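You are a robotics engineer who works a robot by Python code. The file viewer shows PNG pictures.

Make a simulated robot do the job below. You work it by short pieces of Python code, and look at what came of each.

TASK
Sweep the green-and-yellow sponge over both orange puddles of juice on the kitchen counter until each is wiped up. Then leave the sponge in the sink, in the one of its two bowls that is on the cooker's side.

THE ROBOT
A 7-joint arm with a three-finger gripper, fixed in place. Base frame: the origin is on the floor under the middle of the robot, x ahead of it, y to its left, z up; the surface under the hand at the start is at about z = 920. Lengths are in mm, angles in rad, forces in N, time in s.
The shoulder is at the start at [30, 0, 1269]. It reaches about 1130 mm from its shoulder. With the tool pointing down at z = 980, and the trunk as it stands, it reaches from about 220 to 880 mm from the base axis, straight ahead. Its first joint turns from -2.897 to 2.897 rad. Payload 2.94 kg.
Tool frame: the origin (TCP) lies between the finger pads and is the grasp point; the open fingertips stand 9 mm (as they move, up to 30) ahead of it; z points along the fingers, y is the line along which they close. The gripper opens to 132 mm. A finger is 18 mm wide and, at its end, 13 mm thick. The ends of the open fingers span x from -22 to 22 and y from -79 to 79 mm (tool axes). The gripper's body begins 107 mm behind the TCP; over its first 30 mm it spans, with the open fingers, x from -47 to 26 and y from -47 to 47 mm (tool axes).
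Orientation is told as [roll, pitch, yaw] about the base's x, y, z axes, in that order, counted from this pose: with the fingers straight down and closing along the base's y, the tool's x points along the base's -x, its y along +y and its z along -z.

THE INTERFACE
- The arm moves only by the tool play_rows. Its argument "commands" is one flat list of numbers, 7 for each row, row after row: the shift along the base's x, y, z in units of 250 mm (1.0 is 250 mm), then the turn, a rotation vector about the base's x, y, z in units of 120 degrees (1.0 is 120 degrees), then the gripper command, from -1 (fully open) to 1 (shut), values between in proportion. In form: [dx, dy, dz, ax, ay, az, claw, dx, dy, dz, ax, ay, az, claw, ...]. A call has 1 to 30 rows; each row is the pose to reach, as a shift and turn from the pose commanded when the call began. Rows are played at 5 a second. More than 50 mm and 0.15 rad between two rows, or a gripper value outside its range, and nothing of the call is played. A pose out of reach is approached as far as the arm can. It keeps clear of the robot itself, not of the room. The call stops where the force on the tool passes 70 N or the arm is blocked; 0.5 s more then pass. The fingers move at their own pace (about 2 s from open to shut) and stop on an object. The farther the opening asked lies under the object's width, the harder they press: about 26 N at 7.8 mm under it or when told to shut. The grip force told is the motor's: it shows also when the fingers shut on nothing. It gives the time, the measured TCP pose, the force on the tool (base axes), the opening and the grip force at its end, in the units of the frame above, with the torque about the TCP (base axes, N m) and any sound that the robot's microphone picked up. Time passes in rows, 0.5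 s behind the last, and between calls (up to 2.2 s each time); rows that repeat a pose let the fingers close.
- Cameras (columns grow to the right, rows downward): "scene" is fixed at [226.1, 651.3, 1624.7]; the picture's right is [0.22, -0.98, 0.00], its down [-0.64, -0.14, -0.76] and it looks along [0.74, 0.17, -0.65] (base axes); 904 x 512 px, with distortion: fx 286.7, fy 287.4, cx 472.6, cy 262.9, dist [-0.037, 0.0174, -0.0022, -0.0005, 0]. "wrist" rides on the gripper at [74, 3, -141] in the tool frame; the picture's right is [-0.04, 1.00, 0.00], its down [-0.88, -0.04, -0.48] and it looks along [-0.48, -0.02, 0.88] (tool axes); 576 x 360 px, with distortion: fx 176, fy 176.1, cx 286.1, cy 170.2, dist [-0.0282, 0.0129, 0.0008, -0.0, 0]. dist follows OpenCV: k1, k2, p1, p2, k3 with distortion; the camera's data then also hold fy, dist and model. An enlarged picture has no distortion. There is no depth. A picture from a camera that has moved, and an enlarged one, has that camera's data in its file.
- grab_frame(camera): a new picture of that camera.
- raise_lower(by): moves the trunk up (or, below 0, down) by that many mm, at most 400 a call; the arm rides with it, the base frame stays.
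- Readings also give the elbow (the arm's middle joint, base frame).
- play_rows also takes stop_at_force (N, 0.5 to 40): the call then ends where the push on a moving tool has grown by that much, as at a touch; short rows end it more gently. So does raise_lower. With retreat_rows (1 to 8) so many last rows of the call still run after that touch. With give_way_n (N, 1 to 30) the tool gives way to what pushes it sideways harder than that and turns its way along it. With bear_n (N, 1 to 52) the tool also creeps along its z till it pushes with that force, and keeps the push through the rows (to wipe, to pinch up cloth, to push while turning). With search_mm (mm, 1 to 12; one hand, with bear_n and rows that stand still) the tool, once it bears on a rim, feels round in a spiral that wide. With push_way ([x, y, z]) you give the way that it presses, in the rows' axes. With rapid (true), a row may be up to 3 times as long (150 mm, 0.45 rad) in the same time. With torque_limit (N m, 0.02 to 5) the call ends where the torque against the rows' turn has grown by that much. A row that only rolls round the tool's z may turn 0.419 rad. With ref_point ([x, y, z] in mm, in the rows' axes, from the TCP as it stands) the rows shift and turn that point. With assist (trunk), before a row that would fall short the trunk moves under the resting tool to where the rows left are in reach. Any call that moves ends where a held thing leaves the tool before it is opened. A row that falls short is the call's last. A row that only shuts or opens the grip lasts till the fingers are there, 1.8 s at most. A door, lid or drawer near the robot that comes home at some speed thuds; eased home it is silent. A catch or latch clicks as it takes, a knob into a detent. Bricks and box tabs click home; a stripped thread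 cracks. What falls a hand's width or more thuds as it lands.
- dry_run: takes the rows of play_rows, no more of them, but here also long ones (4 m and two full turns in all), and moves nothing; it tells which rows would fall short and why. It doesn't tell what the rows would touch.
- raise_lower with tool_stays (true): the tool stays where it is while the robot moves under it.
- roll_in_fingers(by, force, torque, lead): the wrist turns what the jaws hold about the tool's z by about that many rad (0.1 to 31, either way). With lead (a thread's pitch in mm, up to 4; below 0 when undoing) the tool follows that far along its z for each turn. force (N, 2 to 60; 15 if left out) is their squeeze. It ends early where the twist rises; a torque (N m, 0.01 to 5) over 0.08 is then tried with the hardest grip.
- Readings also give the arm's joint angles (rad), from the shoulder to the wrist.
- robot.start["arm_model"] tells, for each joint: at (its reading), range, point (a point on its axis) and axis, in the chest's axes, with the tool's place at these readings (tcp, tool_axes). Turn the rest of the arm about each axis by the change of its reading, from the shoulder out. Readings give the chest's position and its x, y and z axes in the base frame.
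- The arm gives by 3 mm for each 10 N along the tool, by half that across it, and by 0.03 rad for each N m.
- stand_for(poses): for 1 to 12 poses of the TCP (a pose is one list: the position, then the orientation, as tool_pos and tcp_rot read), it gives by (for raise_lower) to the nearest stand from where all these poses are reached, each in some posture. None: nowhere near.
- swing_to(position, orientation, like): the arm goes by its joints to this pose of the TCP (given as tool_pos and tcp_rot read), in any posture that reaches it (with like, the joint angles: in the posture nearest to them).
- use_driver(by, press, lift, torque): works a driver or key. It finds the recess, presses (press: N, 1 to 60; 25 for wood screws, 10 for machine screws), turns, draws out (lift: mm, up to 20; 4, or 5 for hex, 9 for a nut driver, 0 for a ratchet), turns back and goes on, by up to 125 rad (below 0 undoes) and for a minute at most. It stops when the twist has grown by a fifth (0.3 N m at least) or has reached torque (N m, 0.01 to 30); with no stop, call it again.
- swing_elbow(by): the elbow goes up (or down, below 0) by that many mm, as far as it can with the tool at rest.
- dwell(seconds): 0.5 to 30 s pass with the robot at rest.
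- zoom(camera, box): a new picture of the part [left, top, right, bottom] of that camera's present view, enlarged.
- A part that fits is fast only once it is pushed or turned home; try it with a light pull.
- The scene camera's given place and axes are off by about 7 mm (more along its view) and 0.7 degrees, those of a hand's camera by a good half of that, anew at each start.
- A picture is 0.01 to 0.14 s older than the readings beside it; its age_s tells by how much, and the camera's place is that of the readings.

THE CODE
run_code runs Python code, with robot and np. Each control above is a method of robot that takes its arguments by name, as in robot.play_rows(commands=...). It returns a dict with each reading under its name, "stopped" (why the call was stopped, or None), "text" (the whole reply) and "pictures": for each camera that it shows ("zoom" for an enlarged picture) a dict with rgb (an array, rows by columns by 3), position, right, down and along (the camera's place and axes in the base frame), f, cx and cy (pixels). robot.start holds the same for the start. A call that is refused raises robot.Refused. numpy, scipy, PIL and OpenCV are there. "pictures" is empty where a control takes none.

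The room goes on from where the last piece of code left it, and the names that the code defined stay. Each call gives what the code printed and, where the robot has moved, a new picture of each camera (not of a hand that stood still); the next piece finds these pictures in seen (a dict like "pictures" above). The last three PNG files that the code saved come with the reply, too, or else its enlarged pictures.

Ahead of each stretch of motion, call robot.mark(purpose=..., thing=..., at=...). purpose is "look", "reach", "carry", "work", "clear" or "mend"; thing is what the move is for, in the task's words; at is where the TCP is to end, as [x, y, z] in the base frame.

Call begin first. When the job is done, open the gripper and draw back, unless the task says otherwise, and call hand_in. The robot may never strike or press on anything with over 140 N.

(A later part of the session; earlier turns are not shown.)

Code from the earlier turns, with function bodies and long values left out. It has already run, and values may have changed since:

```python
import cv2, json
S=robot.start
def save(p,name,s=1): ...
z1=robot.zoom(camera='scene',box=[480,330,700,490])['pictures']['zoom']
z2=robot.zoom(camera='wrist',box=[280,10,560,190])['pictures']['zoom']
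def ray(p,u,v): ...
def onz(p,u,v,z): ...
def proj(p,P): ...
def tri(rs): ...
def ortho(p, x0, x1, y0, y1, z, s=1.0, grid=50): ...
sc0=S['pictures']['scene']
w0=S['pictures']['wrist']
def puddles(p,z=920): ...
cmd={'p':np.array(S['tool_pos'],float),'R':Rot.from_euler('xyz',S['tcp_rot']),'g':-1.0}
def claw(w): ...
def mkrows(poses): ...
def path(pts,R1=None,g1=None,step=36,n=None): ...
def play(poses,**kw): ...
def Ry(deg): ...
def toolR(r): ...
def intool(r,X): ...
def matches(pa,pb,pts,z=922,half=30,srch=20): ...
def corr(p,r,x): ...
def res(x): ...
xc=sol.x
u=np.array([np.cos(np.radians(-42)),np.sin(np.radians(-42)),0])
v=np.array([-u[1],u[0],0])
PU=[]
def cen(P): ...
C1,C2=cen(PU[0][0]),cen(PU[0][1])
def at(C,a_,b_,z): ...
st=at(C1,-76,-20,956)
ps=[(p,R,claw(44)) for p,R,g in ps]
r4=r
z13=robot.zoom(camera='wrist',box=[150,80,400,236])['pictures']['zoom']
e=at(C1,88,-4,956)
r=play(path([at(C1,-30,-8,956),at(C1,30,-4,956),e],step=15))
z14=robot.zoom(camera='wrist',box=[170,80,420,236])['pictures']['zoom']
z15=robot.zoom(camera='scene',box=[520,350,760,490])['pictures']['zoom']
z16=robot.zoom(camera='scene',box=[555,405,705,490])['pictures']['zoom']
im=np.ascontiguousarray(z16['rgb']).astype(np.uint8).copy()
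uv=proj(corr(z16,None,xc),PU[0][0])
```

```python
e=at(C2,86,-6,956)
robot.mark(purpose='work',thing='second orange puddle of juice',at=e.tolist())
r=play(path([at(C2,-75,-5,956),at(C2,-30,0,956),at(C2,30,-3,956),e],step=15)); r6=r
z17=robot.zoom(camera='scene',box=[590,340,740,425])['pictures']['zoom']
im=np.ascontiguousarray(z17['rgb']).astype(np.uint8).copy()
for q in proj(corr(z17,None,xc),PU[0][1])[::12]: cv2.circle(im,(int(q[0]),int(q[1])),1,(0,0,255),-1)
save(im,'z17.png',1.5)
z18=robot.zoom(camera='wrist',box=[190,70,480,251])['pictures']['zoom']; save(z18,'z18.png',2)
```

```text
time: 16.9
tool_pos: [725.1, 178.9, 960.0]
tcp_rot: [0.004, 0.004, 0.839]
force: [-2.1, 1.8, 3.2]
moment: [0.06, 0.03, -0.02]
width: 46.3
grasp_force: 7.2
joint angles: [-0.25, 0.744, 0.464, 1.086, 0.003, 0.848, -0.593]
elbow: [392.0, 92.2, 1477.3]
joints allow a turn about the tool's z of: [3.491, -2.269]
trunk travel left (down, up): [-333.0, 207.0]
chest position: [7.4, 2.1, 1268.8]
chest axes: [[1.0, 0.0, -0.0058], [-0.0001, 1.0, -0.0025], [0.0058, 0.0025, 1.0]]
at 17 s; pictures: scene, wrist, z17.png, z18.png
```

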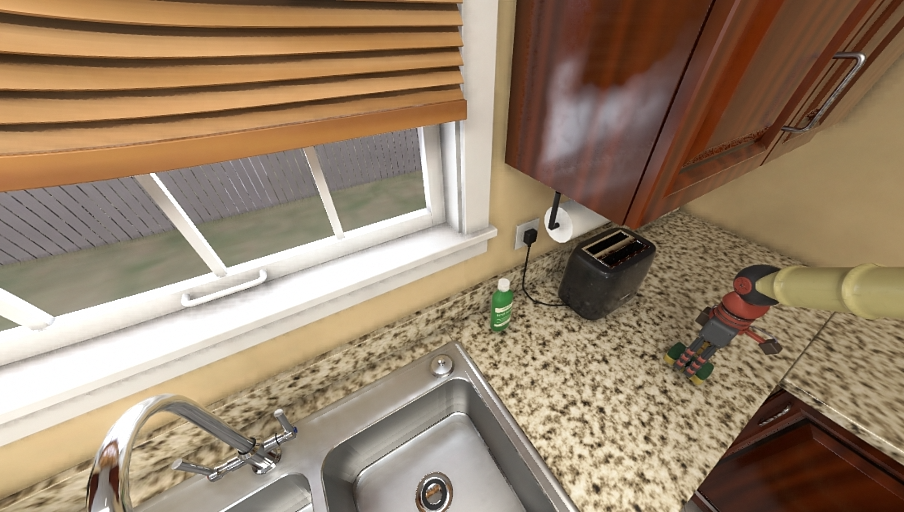

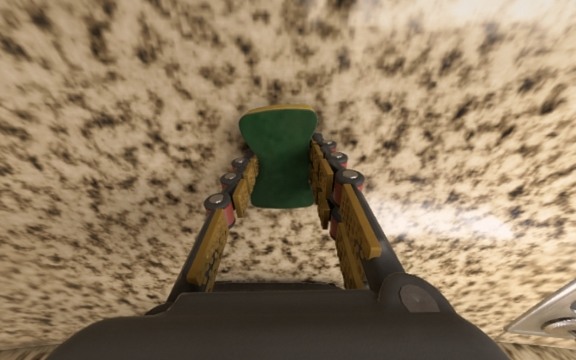

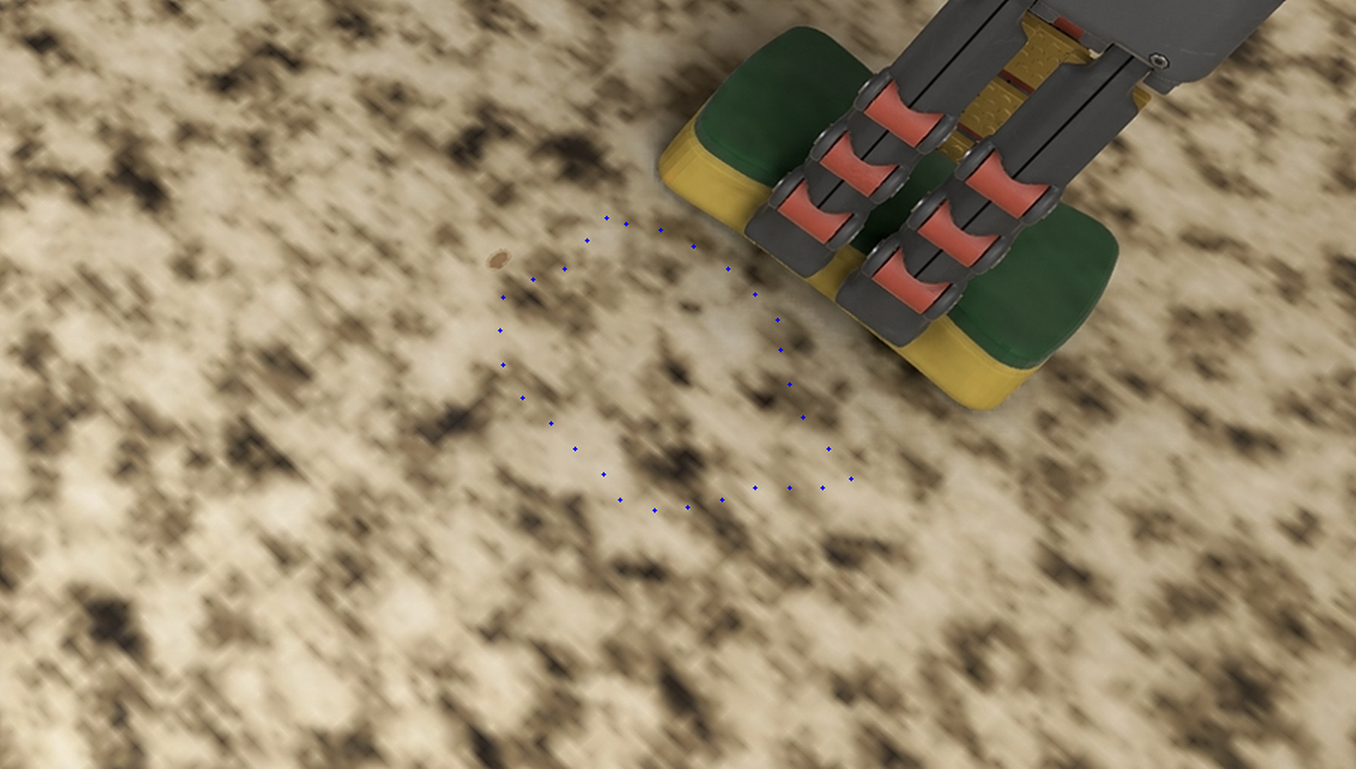

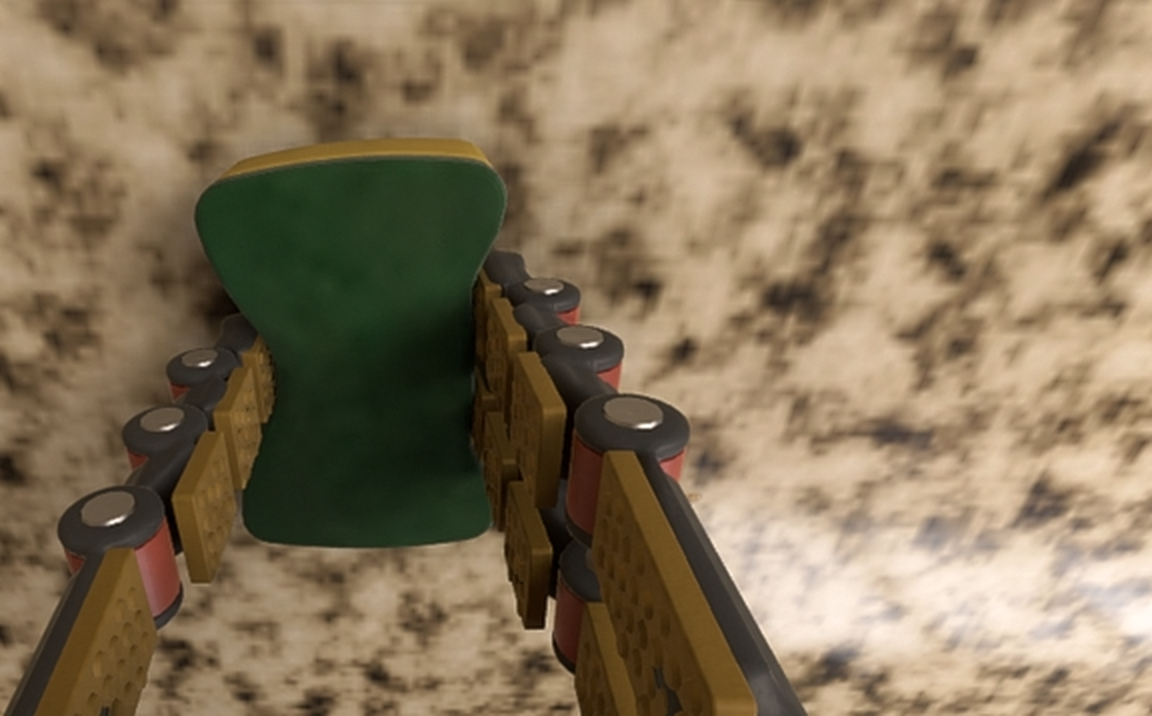

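```python
D=onz(corr(z17,None,xc),498/1.5,260/1.5,924.9); print(D,(D-C2)@u,(D-C2)@v)
z19=robot.zoom(camera='scene',box=[480,330,700,490])['pictures']['zoom']
def chroma(p):
    f=cv2.GaussianBlur(p['rgb'].astype(np.float32),(0,0),1.0); return (f[...,0]-f[...,1])/(f[...,0]+f[...,1]+20)
def chimg(p):
    ch=chroma(p); return np.clip(100+(ch-np.median(ch))*2500,0,255)
save(z19,'z19.png',1.5); save(chimg(z19),'ch.png',1.5)
# bowl rim
scc=corr(sc0,None,xc)
n_=np.array([.7071,.7071,0]); t_=np.array([.7071,-.7071,0])
for q in ((470,380),(500,422),(555,505),(440,378),(380,415),(335,445),(322,475),(325,505)):
    X=onz(scc,*q,930); print(q,X.round(),round(X@n_),round(X@t_))
wc=corr(r4p,r4,xc) if 'r4p' in globals() else None
X=np.array([351,770,760]); print(X@n_,X@t_)
for q in ((160,402),(108,480),(265,458)):
    print(q,[onz(scc,*q,z).round() for z in (930,1100,1250)])
```

```text
[697.2724635  281.53703362 924.9       ] -6.0716835332676755 50.80670671187882
(470, 380) [567. 730. 930.] 917 -115
(500, 422) [483. 641. 930.] 795 -111
(555, 505) [358. 517. 930.] 618 -113
(440, 378) [555. 806. 930.] 963 -177
(380, 415) [438. 915. 930.] 956 -337
(335, 445) [358. 982. 930.] 947 -441
(322, 475) [304. 977. 930.] 906 -476
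(325, 505) [263. 943. 930.] 853 -480
792.6591 -296.2749
(160, 402) [array([ 348., 1440.,  930.]), array([ 317., 1247., 1100.]), array([ 290., 1077., 1250.])]
(108, 480) [array([ 214., 1379.,  930.]), array([ 216., 1201., 1100.]), array([ 217., 1044., 1250.])]
(265, 458) [array([ 304., 1111.,  930.]), array([ 284.,  999., 1100.]), array([ 266.,  899., 1250.])]
at 17 s; pictures: z19.png, ch.png
```

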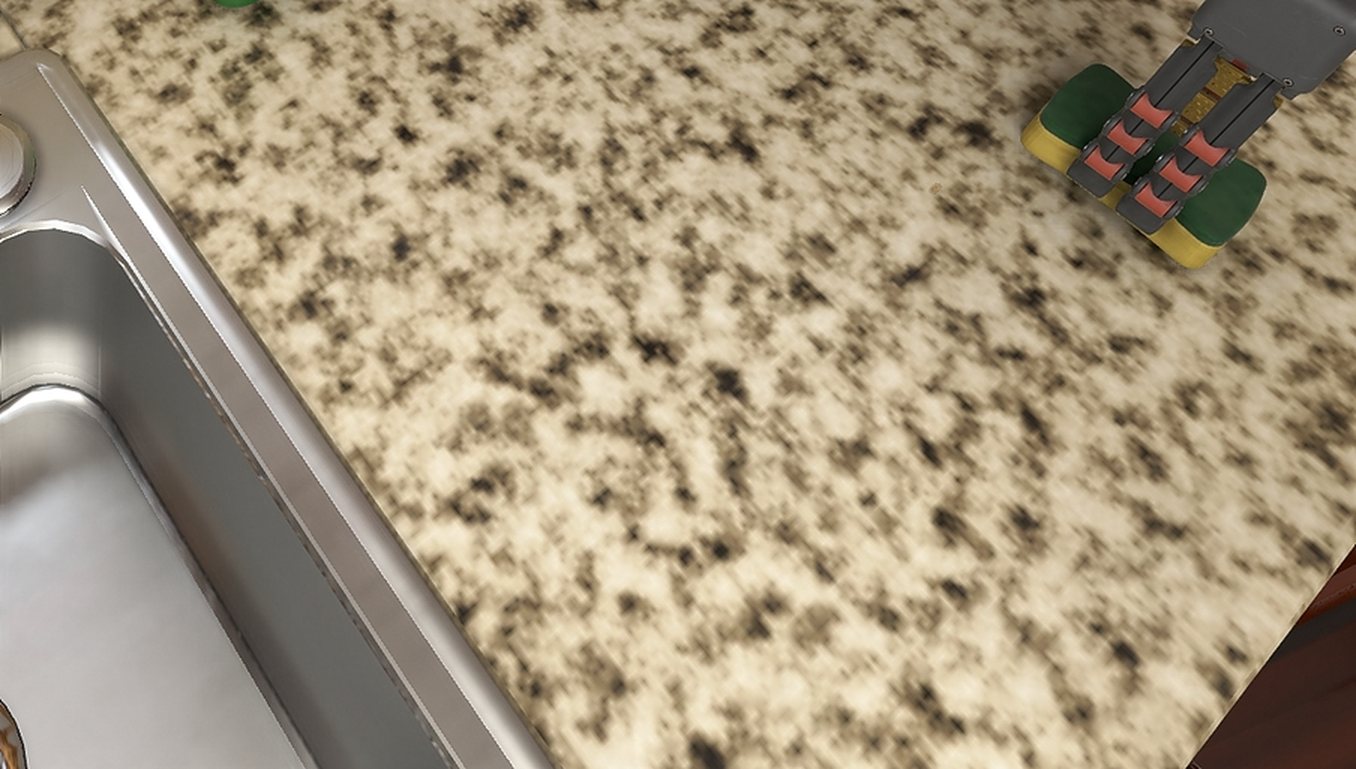

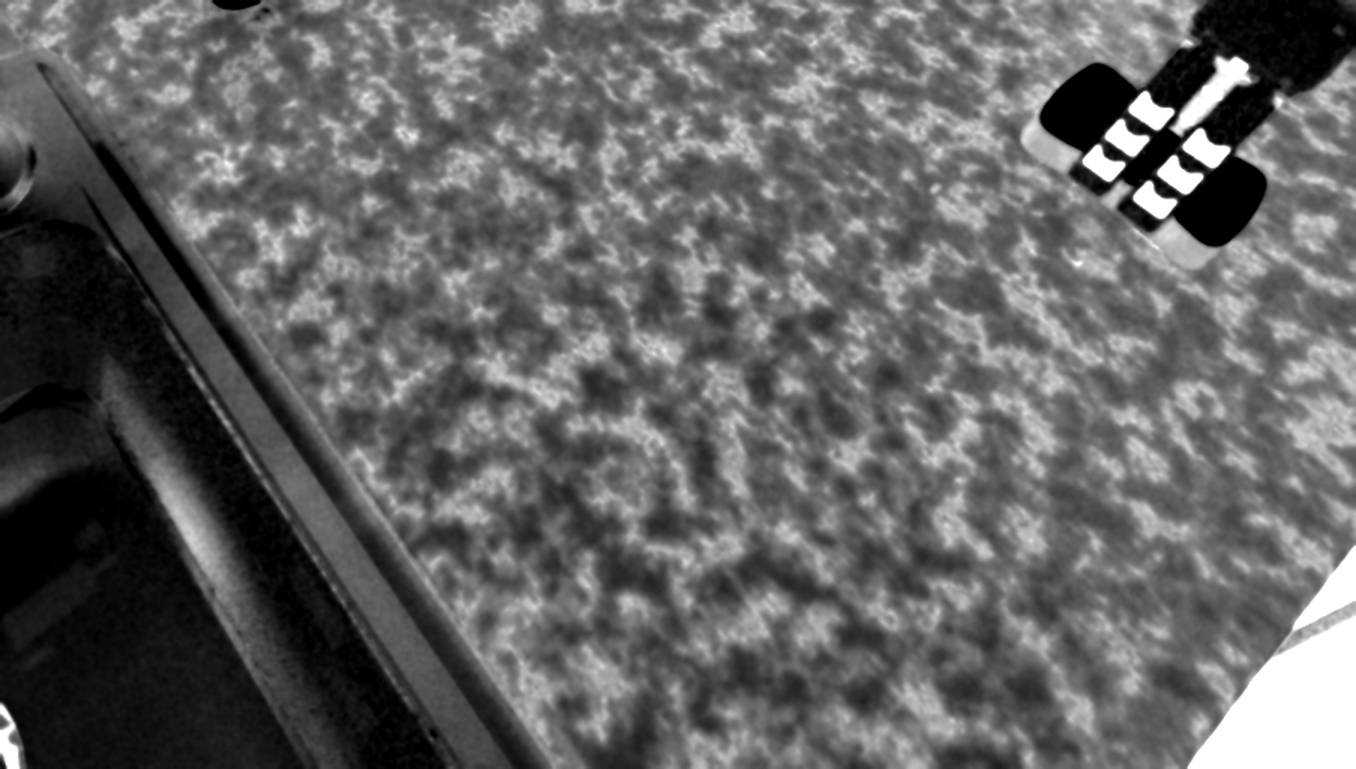

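```python
D2=onz(corr(z19,None,xc),1078/1.5,263/1.5,924.9); print((D2-C2)@u,(D2-C2)@v)
e=at(C2,-60,26,956)
robot.mark(purpose='work',thing='second orange puddle of juice',at=e.tolist())
r=play(path([at(C2,45,16,955.5),at(C2,0,26,955.5),e],step=16)); r7=r
z20=robot.zoom(camera='wrist',box=[110,80,330,218])['pictures']['zoom']
im=np.ascontiguousarray(z20['rgb']).astype(np.uint8).copy()
for X in (D,D2):
    q=proj(corr(z20,r7,xc),X); cv2.circle(im,(int(q[0]),int(q[1])),14,(0,0,255),1)
save(im,'z20.png',2)
```

```text
15.767486884873632 -17.380863782258825
time: 19.6
tool_pos: [638.4, 299.8, 958.7]
tcp_rot: [-0.004, 0.003, 0.84]
force: [1.7, -1.0, 4.1]
moment: [-0.04, -0.11, 0.04]
width: 46.3
grasp_force: 6.9
joint angles: [-0.459, 0.637, 0.527, 1.21, -0.005, 0.764, -0.377]
elbow: [347.6, 155.6, 1498.2]
joints allow a turn about the tool's z of: [3.316, -2.618]
trunk travel left (down, up): [-333.0, 207.0]
chest position: [6.4, 5.0, 1268.0]
chest axes: [[1.0, -0.0001, -0.0054], [0.0001, 1.0, -0.0031], [0.0054, 0.0031, 1.0]]
at 20 s; pictures: scene, wrist, z20.png
```

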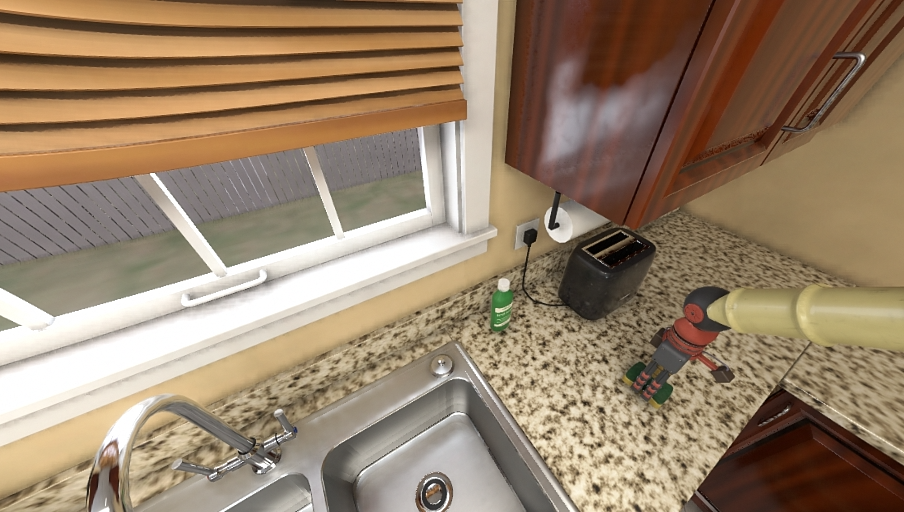

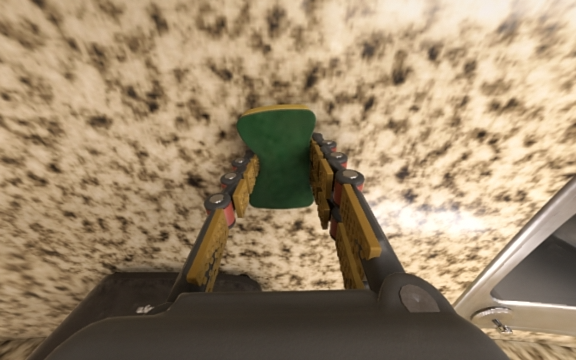

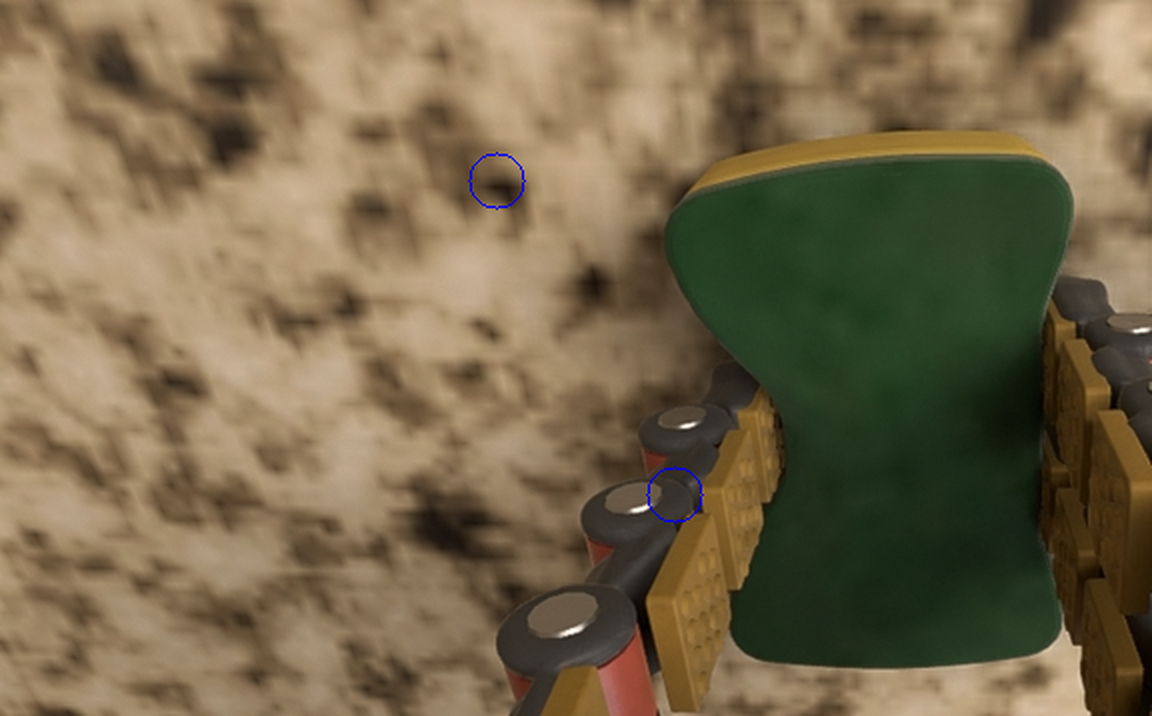

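```python
w4=dict(w0); 
for k in('position','right','down','along'): w4[k]=z13[k]
for q in ((440,152),(500,152)):
    X=onz(corr(w4,r4,xc),*q,930); print(round(X@n_),round(X@t_))
B=n_*718+t_*-255; print(B)
up=B+[0,0,985]
ps=path([cmd['p']-u*45+[0,0,25],n_*680+t_*20+[0,0,1012],n_*710+t_*-190+[0,0,1008],up],Ry(45),step=38)
print(robot.dry_run(commands=mkrows(ps+[(B+[0,0,790],Ry(45),cmd['g'])]))['text'])
robot.mark(purpose='carry',thing='green-and-yellow sponge',at=(B+[0,0,797]).tolist())
r=play(ps); r8=r
z21=robot.zoom(camera='scene',box=[590,340,740,425])['pictures']['zoom']; save(z21,'z21.png',1.5)
z22=robot.zoom(camera='scene',box=[555,405,705,490])['pictures']['zoom']; save(z22,'z22.png',1.5)
z23=robot.zoom(camera='scene',box=[480,330,700,490])['pictures']['zoom']
dd=chroma(z23)-chroma(z1); save(np.clip(128+(dd-np.median(dd))*3000,0,255),'diff.png',1.5)
```

```text
576 -144
575 -206
[327.3873 688.0083   0.    ]
every row is in reach
time: 23.3
tool_pos: [326.2, 686.3, 985.4]
tcp_rot: [0.007, 0.004, 0.786]
force: [0.0, 0.0, -0.6]
moment: [0.02, -0.01, -0.02]
width: 45.9
grasp_force: 6.2
joint angles: [-1.161, 0.787, 0.405, 1.009, 0.007, 0.934, 0.372]
elbow: [182.9, 351.0, 1472.6]
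joints allow a turn about the tool's z of: [2.618, -3.316]
trunk travel left (down, up): [-333.0, 207.0]
chest position: [4.4, 8.2, 1267.0]
chest axes: [[1.0, 0.0, -0.003], [0.0, 1.0, -0.0067], [0.003, 0.0067, 1.0]]
at 23 s; pictures: scene, wrist, z21.png, z22.png, diff.png
```

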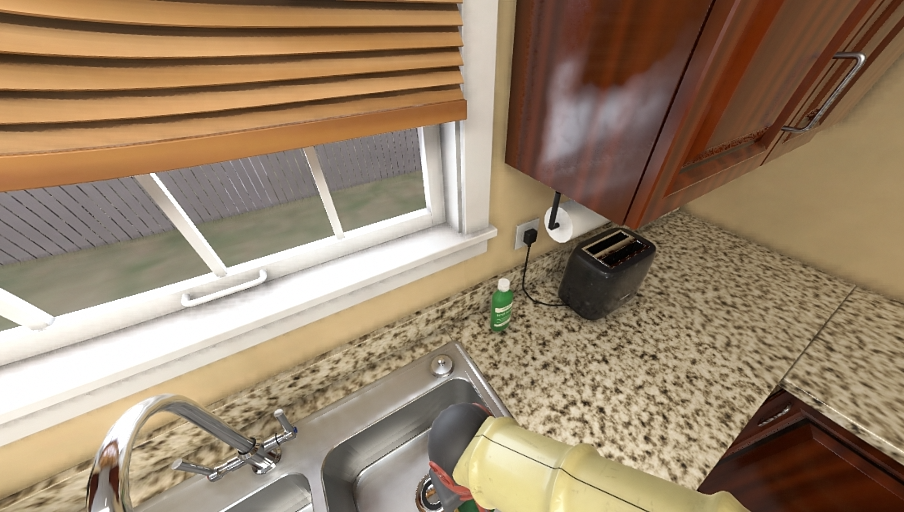

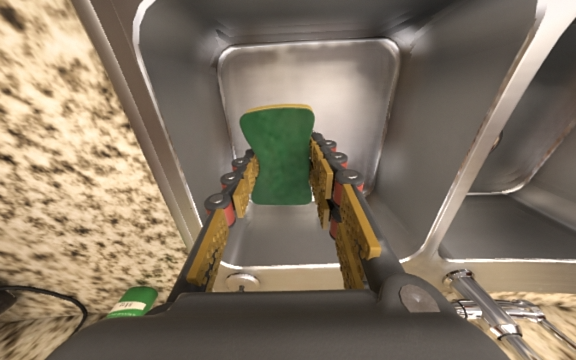

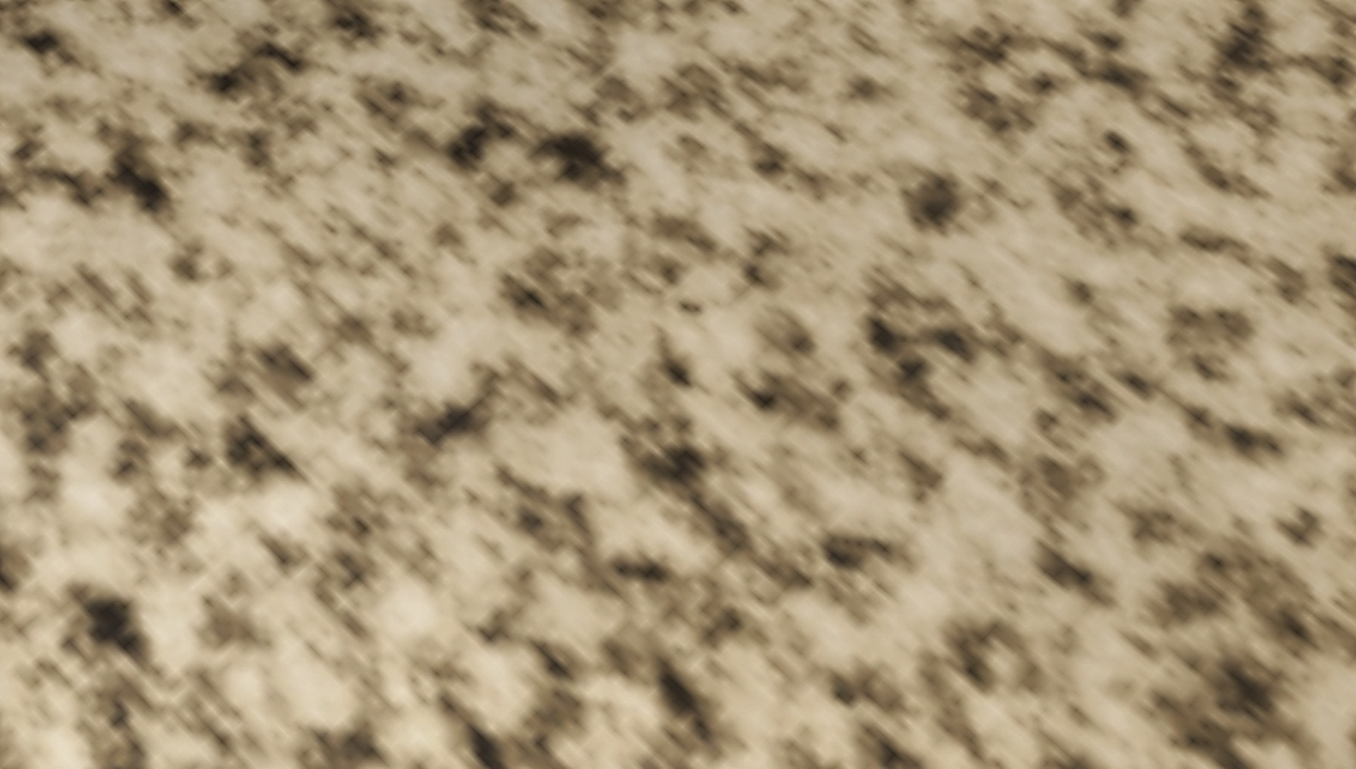

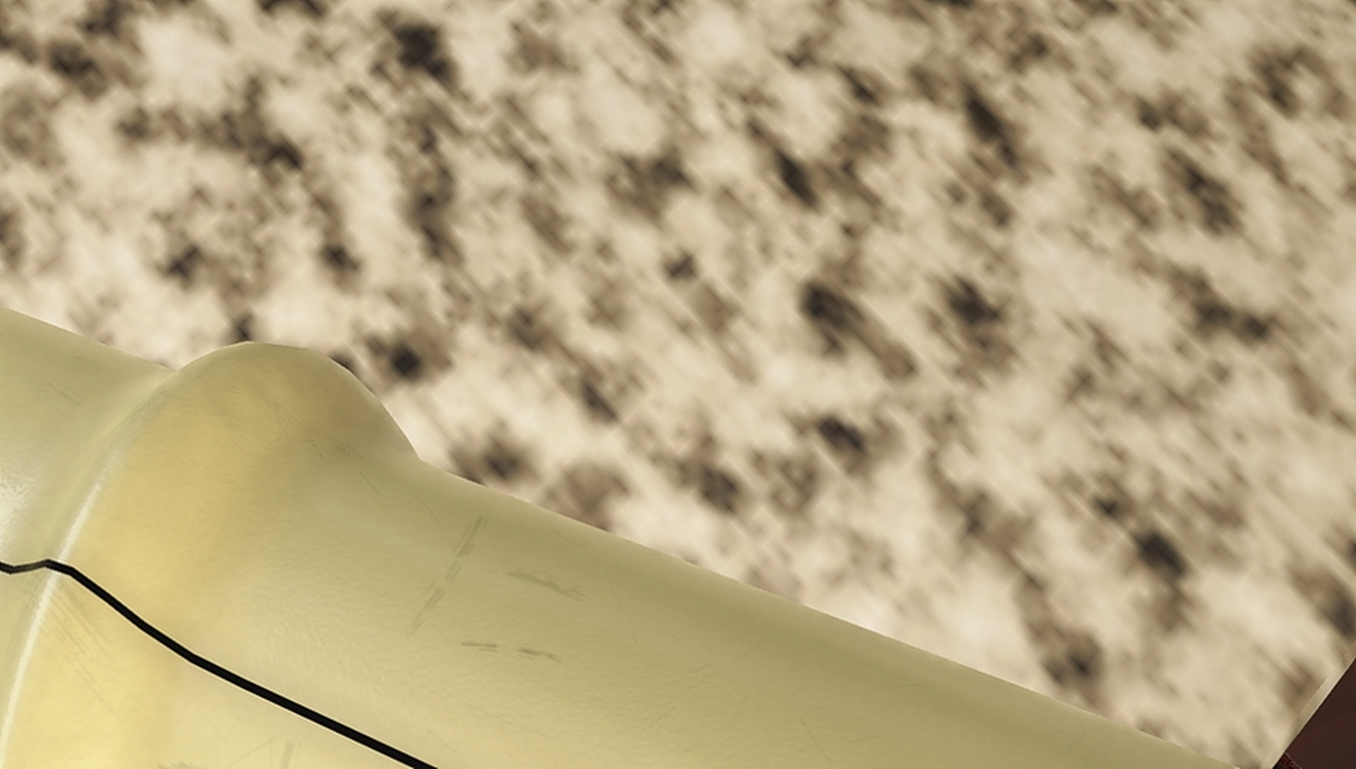

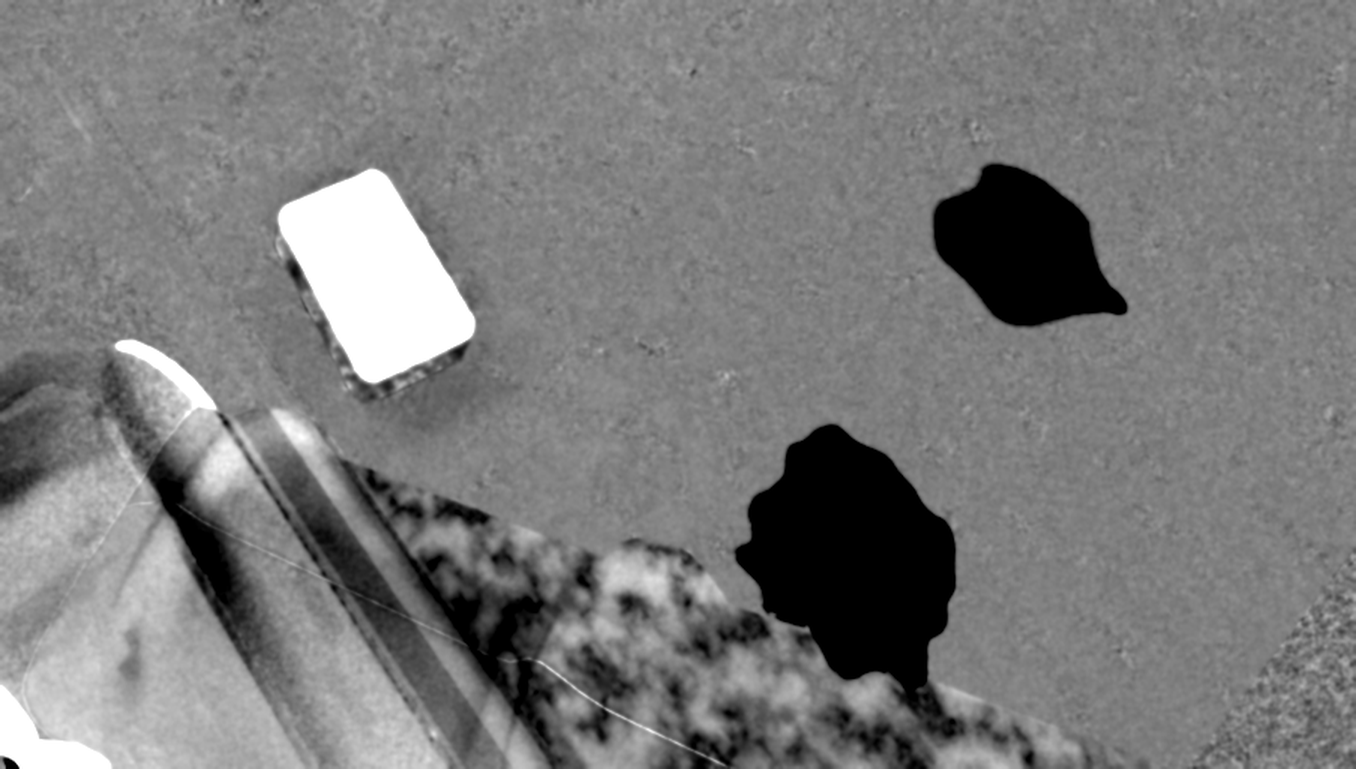

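```python
B=n_*722+t_*-255
r=play(path([B+[0,0,812]],step=32))
if not r['stopped'] and r['force'][2]<2.5:
    r=play([(B+[0,0,z],cmd['R'],cmd['g']) for z in np.arange(808,779,-4)],stop_at_force=2.5)
r9=r
```

```text
time: 25.4
tool_pos: [329.6, 689.1, 813.6]
tcp_rot: [0.007, 0.004, 0.786]
force: [0.4, 0.1, 0.1]
moment: [0.02, 0.0, 0.01]
width: 45.9
grasp_force: 6.5
joint angles: [-1.159, 1.07, 0.426, 0.862, 0.009, 0.777, 0.368]
elbow: [198.5, 387.7, 1352.3]
joints allow a turn about the tool's z of: [2.618, -3.316]
trunk travel left (down, up): [-333.0, 207.0]
chest position: [4.7, 8.6, 1267.0]
chest axes: [[1.0, 0.0, -0.0032], [0.0, 1.0, -0.007], [0.0032, 0.007, 1.0]]
time: 27.5
tool_pos: [331.1, 690.7, 791.7]
tcp_rot: [0.007, 0.004, 0.786]
force: [0.7, -1.1, 1.5]
moment: [0.0, -0.02, 0.0]
width: 46.3
grasp_force: 7.1
joint angles: [-1.157, 1.124, 0.415, 0.826, 0.009, 0.77, 0.367]
elbow: [201.8, 390.9, 1329.6]
joints allow a turn about the tool's z of: [2.618, -3.316]
trunk travel left (down, up): [-333.0, 207.0]
chest position: [4.5, 8.4, 1267.0]
chest axes: [[1.0, 0.0, -0.0031], [0.0, 1.0, -0.0068], [0.0031, 0.0068, 1.0]]
stopped in row 8: the force on the tool changed by as much as was asked; the commanded pose now lies on the row's line, as far along as the tool got
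at 28 s; pictures: scene, wrist
```

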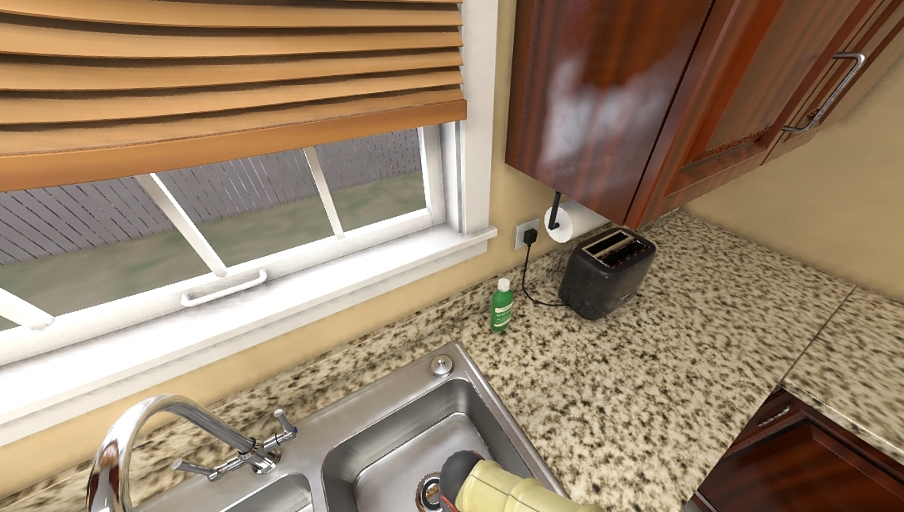

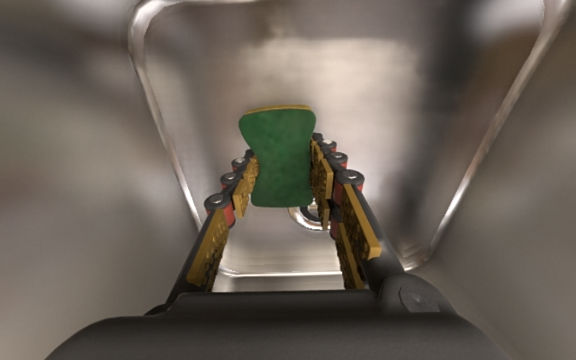

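```python
e=np.array([cmd['p'][0],cmd['p'][1],1060.])
robot.mark(purpose='clear',thing='green-and-yellow sponge',at=e.tolist())
r=play([(cmd['p'],cmd['R'],claw(90))])
r=play(path([e],g1=-1.0,step=38))
save(robot.grab_frame(camera='wrist')['pictures']['wrist'],'wf.png',2.5)
```

```text
time: 28.9
tool_pos: [330.8, 690.2, 791.2]
tcp_rot: [0.001, 0.006, 0.786]
force: [0.3, 0.4, 0.3]
mean force: [-0.15, 0.07, 0.45]
moment: [-0.02, -0.02, 0.0]
width: 90.3
grasp_force: 0.1
joint angles: [-1.159, 1.122, 0.417, 0.827, 0.003, 0.77, 0.372]
elbow: [199.2, 392.3, 1330.0]
joints allow a turn about the tool's z of: [2.618, -3.316]
trunk travel left (down, up): [-333.0, 207.0]
chest position: [4.6, 8.5, 1267.0]
chest axes: [[1.0, 0.0, -0.0031], [0.0, 1.0, -0.0069], [0.0031, 0.0069, 1.0]]
time: 31.4
tool_pos: [330.8, 689.1, 1059.6]
tcp_rot: [0.007, 0.001, 0.788]
force: [0.3, 0.6, -0.2]
moment: [0.0, 0.0, 0.03]
width: 129.7
grasp_force: 0.0
joint angles: [-1.157, 0.719, 0.36, 1.021, 0.005, 1.033, 0.367]
elbow: [174.7, 332.6, 1507.5]
joints allow a turn about the tool's z of: [2.618, -3.316]
trunk travel left (down, up): [-333.0, 207.0]
chest position: [4.3, 7.9, 1267.0]
chest axes: [[1.0, 0.0, -0.003], [0.0, 1.0, -0.0065], [0.003, 0.0065, 1.0]]
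at 31 s; pictures: scene, wrist, wf.png
```

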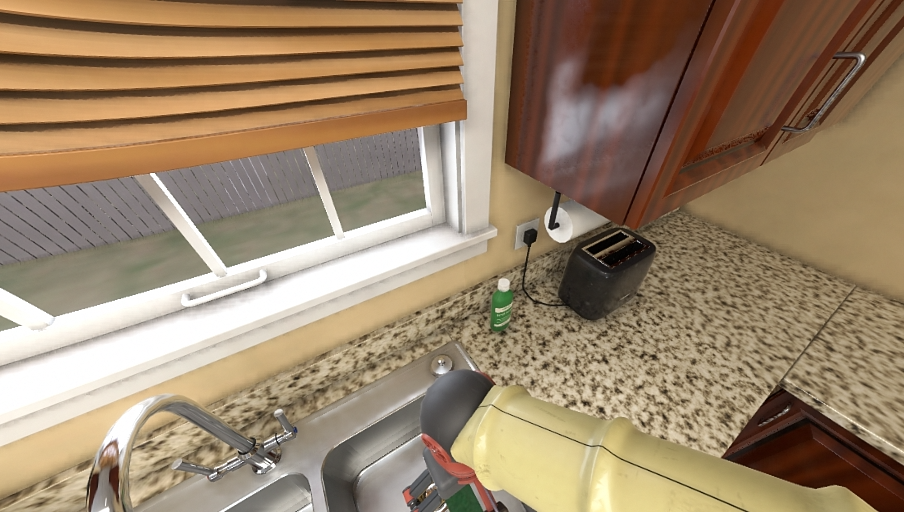

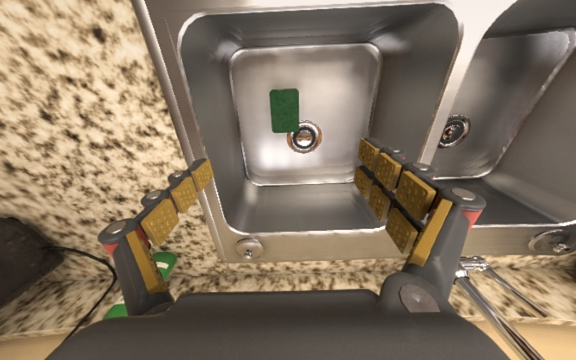

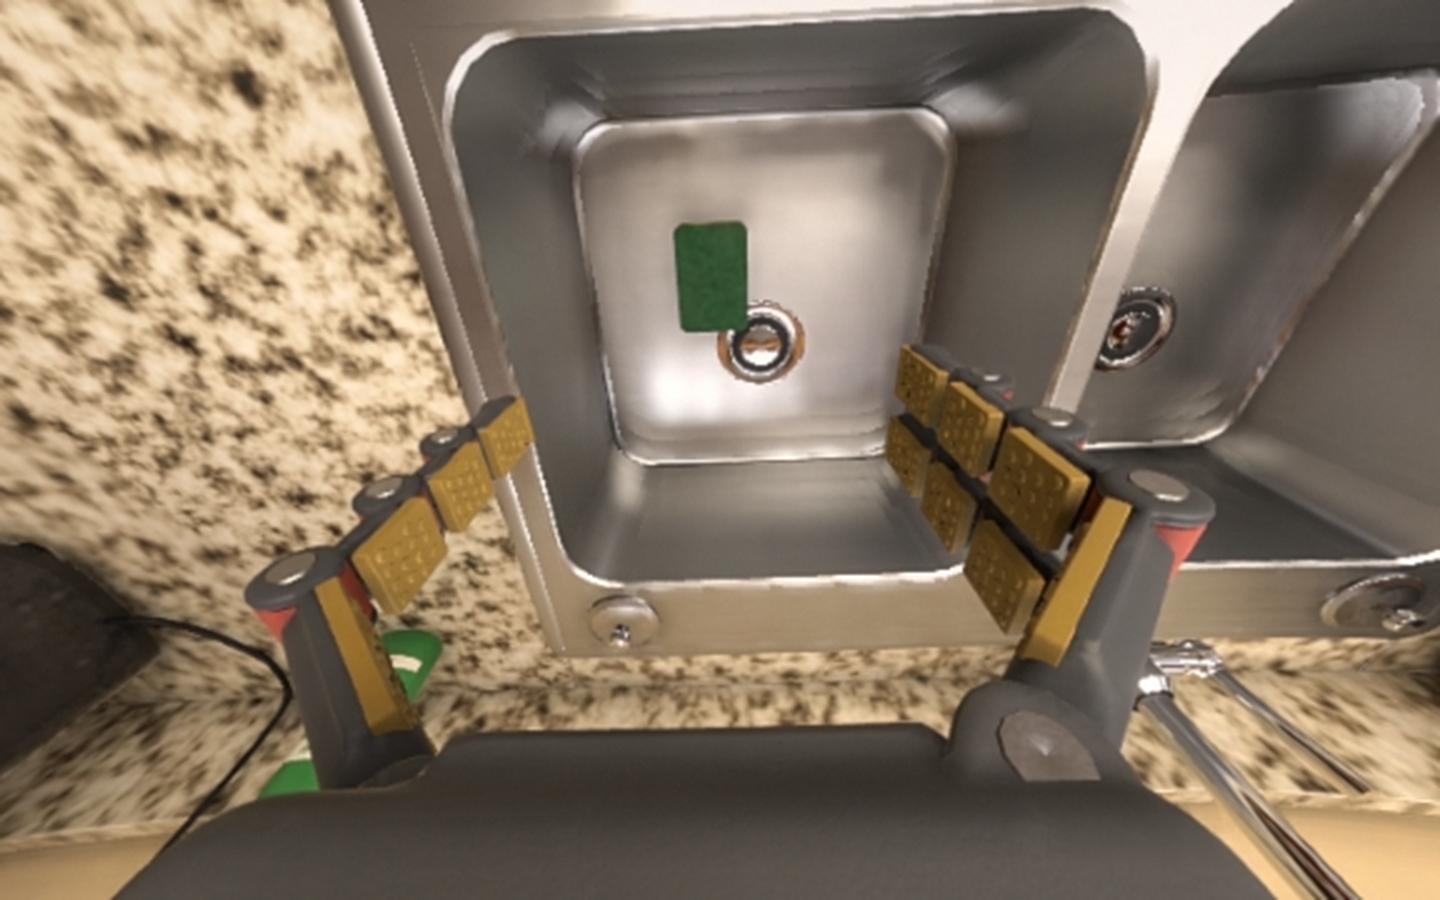

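Request:
hand_in()

```text
Handed in.
```

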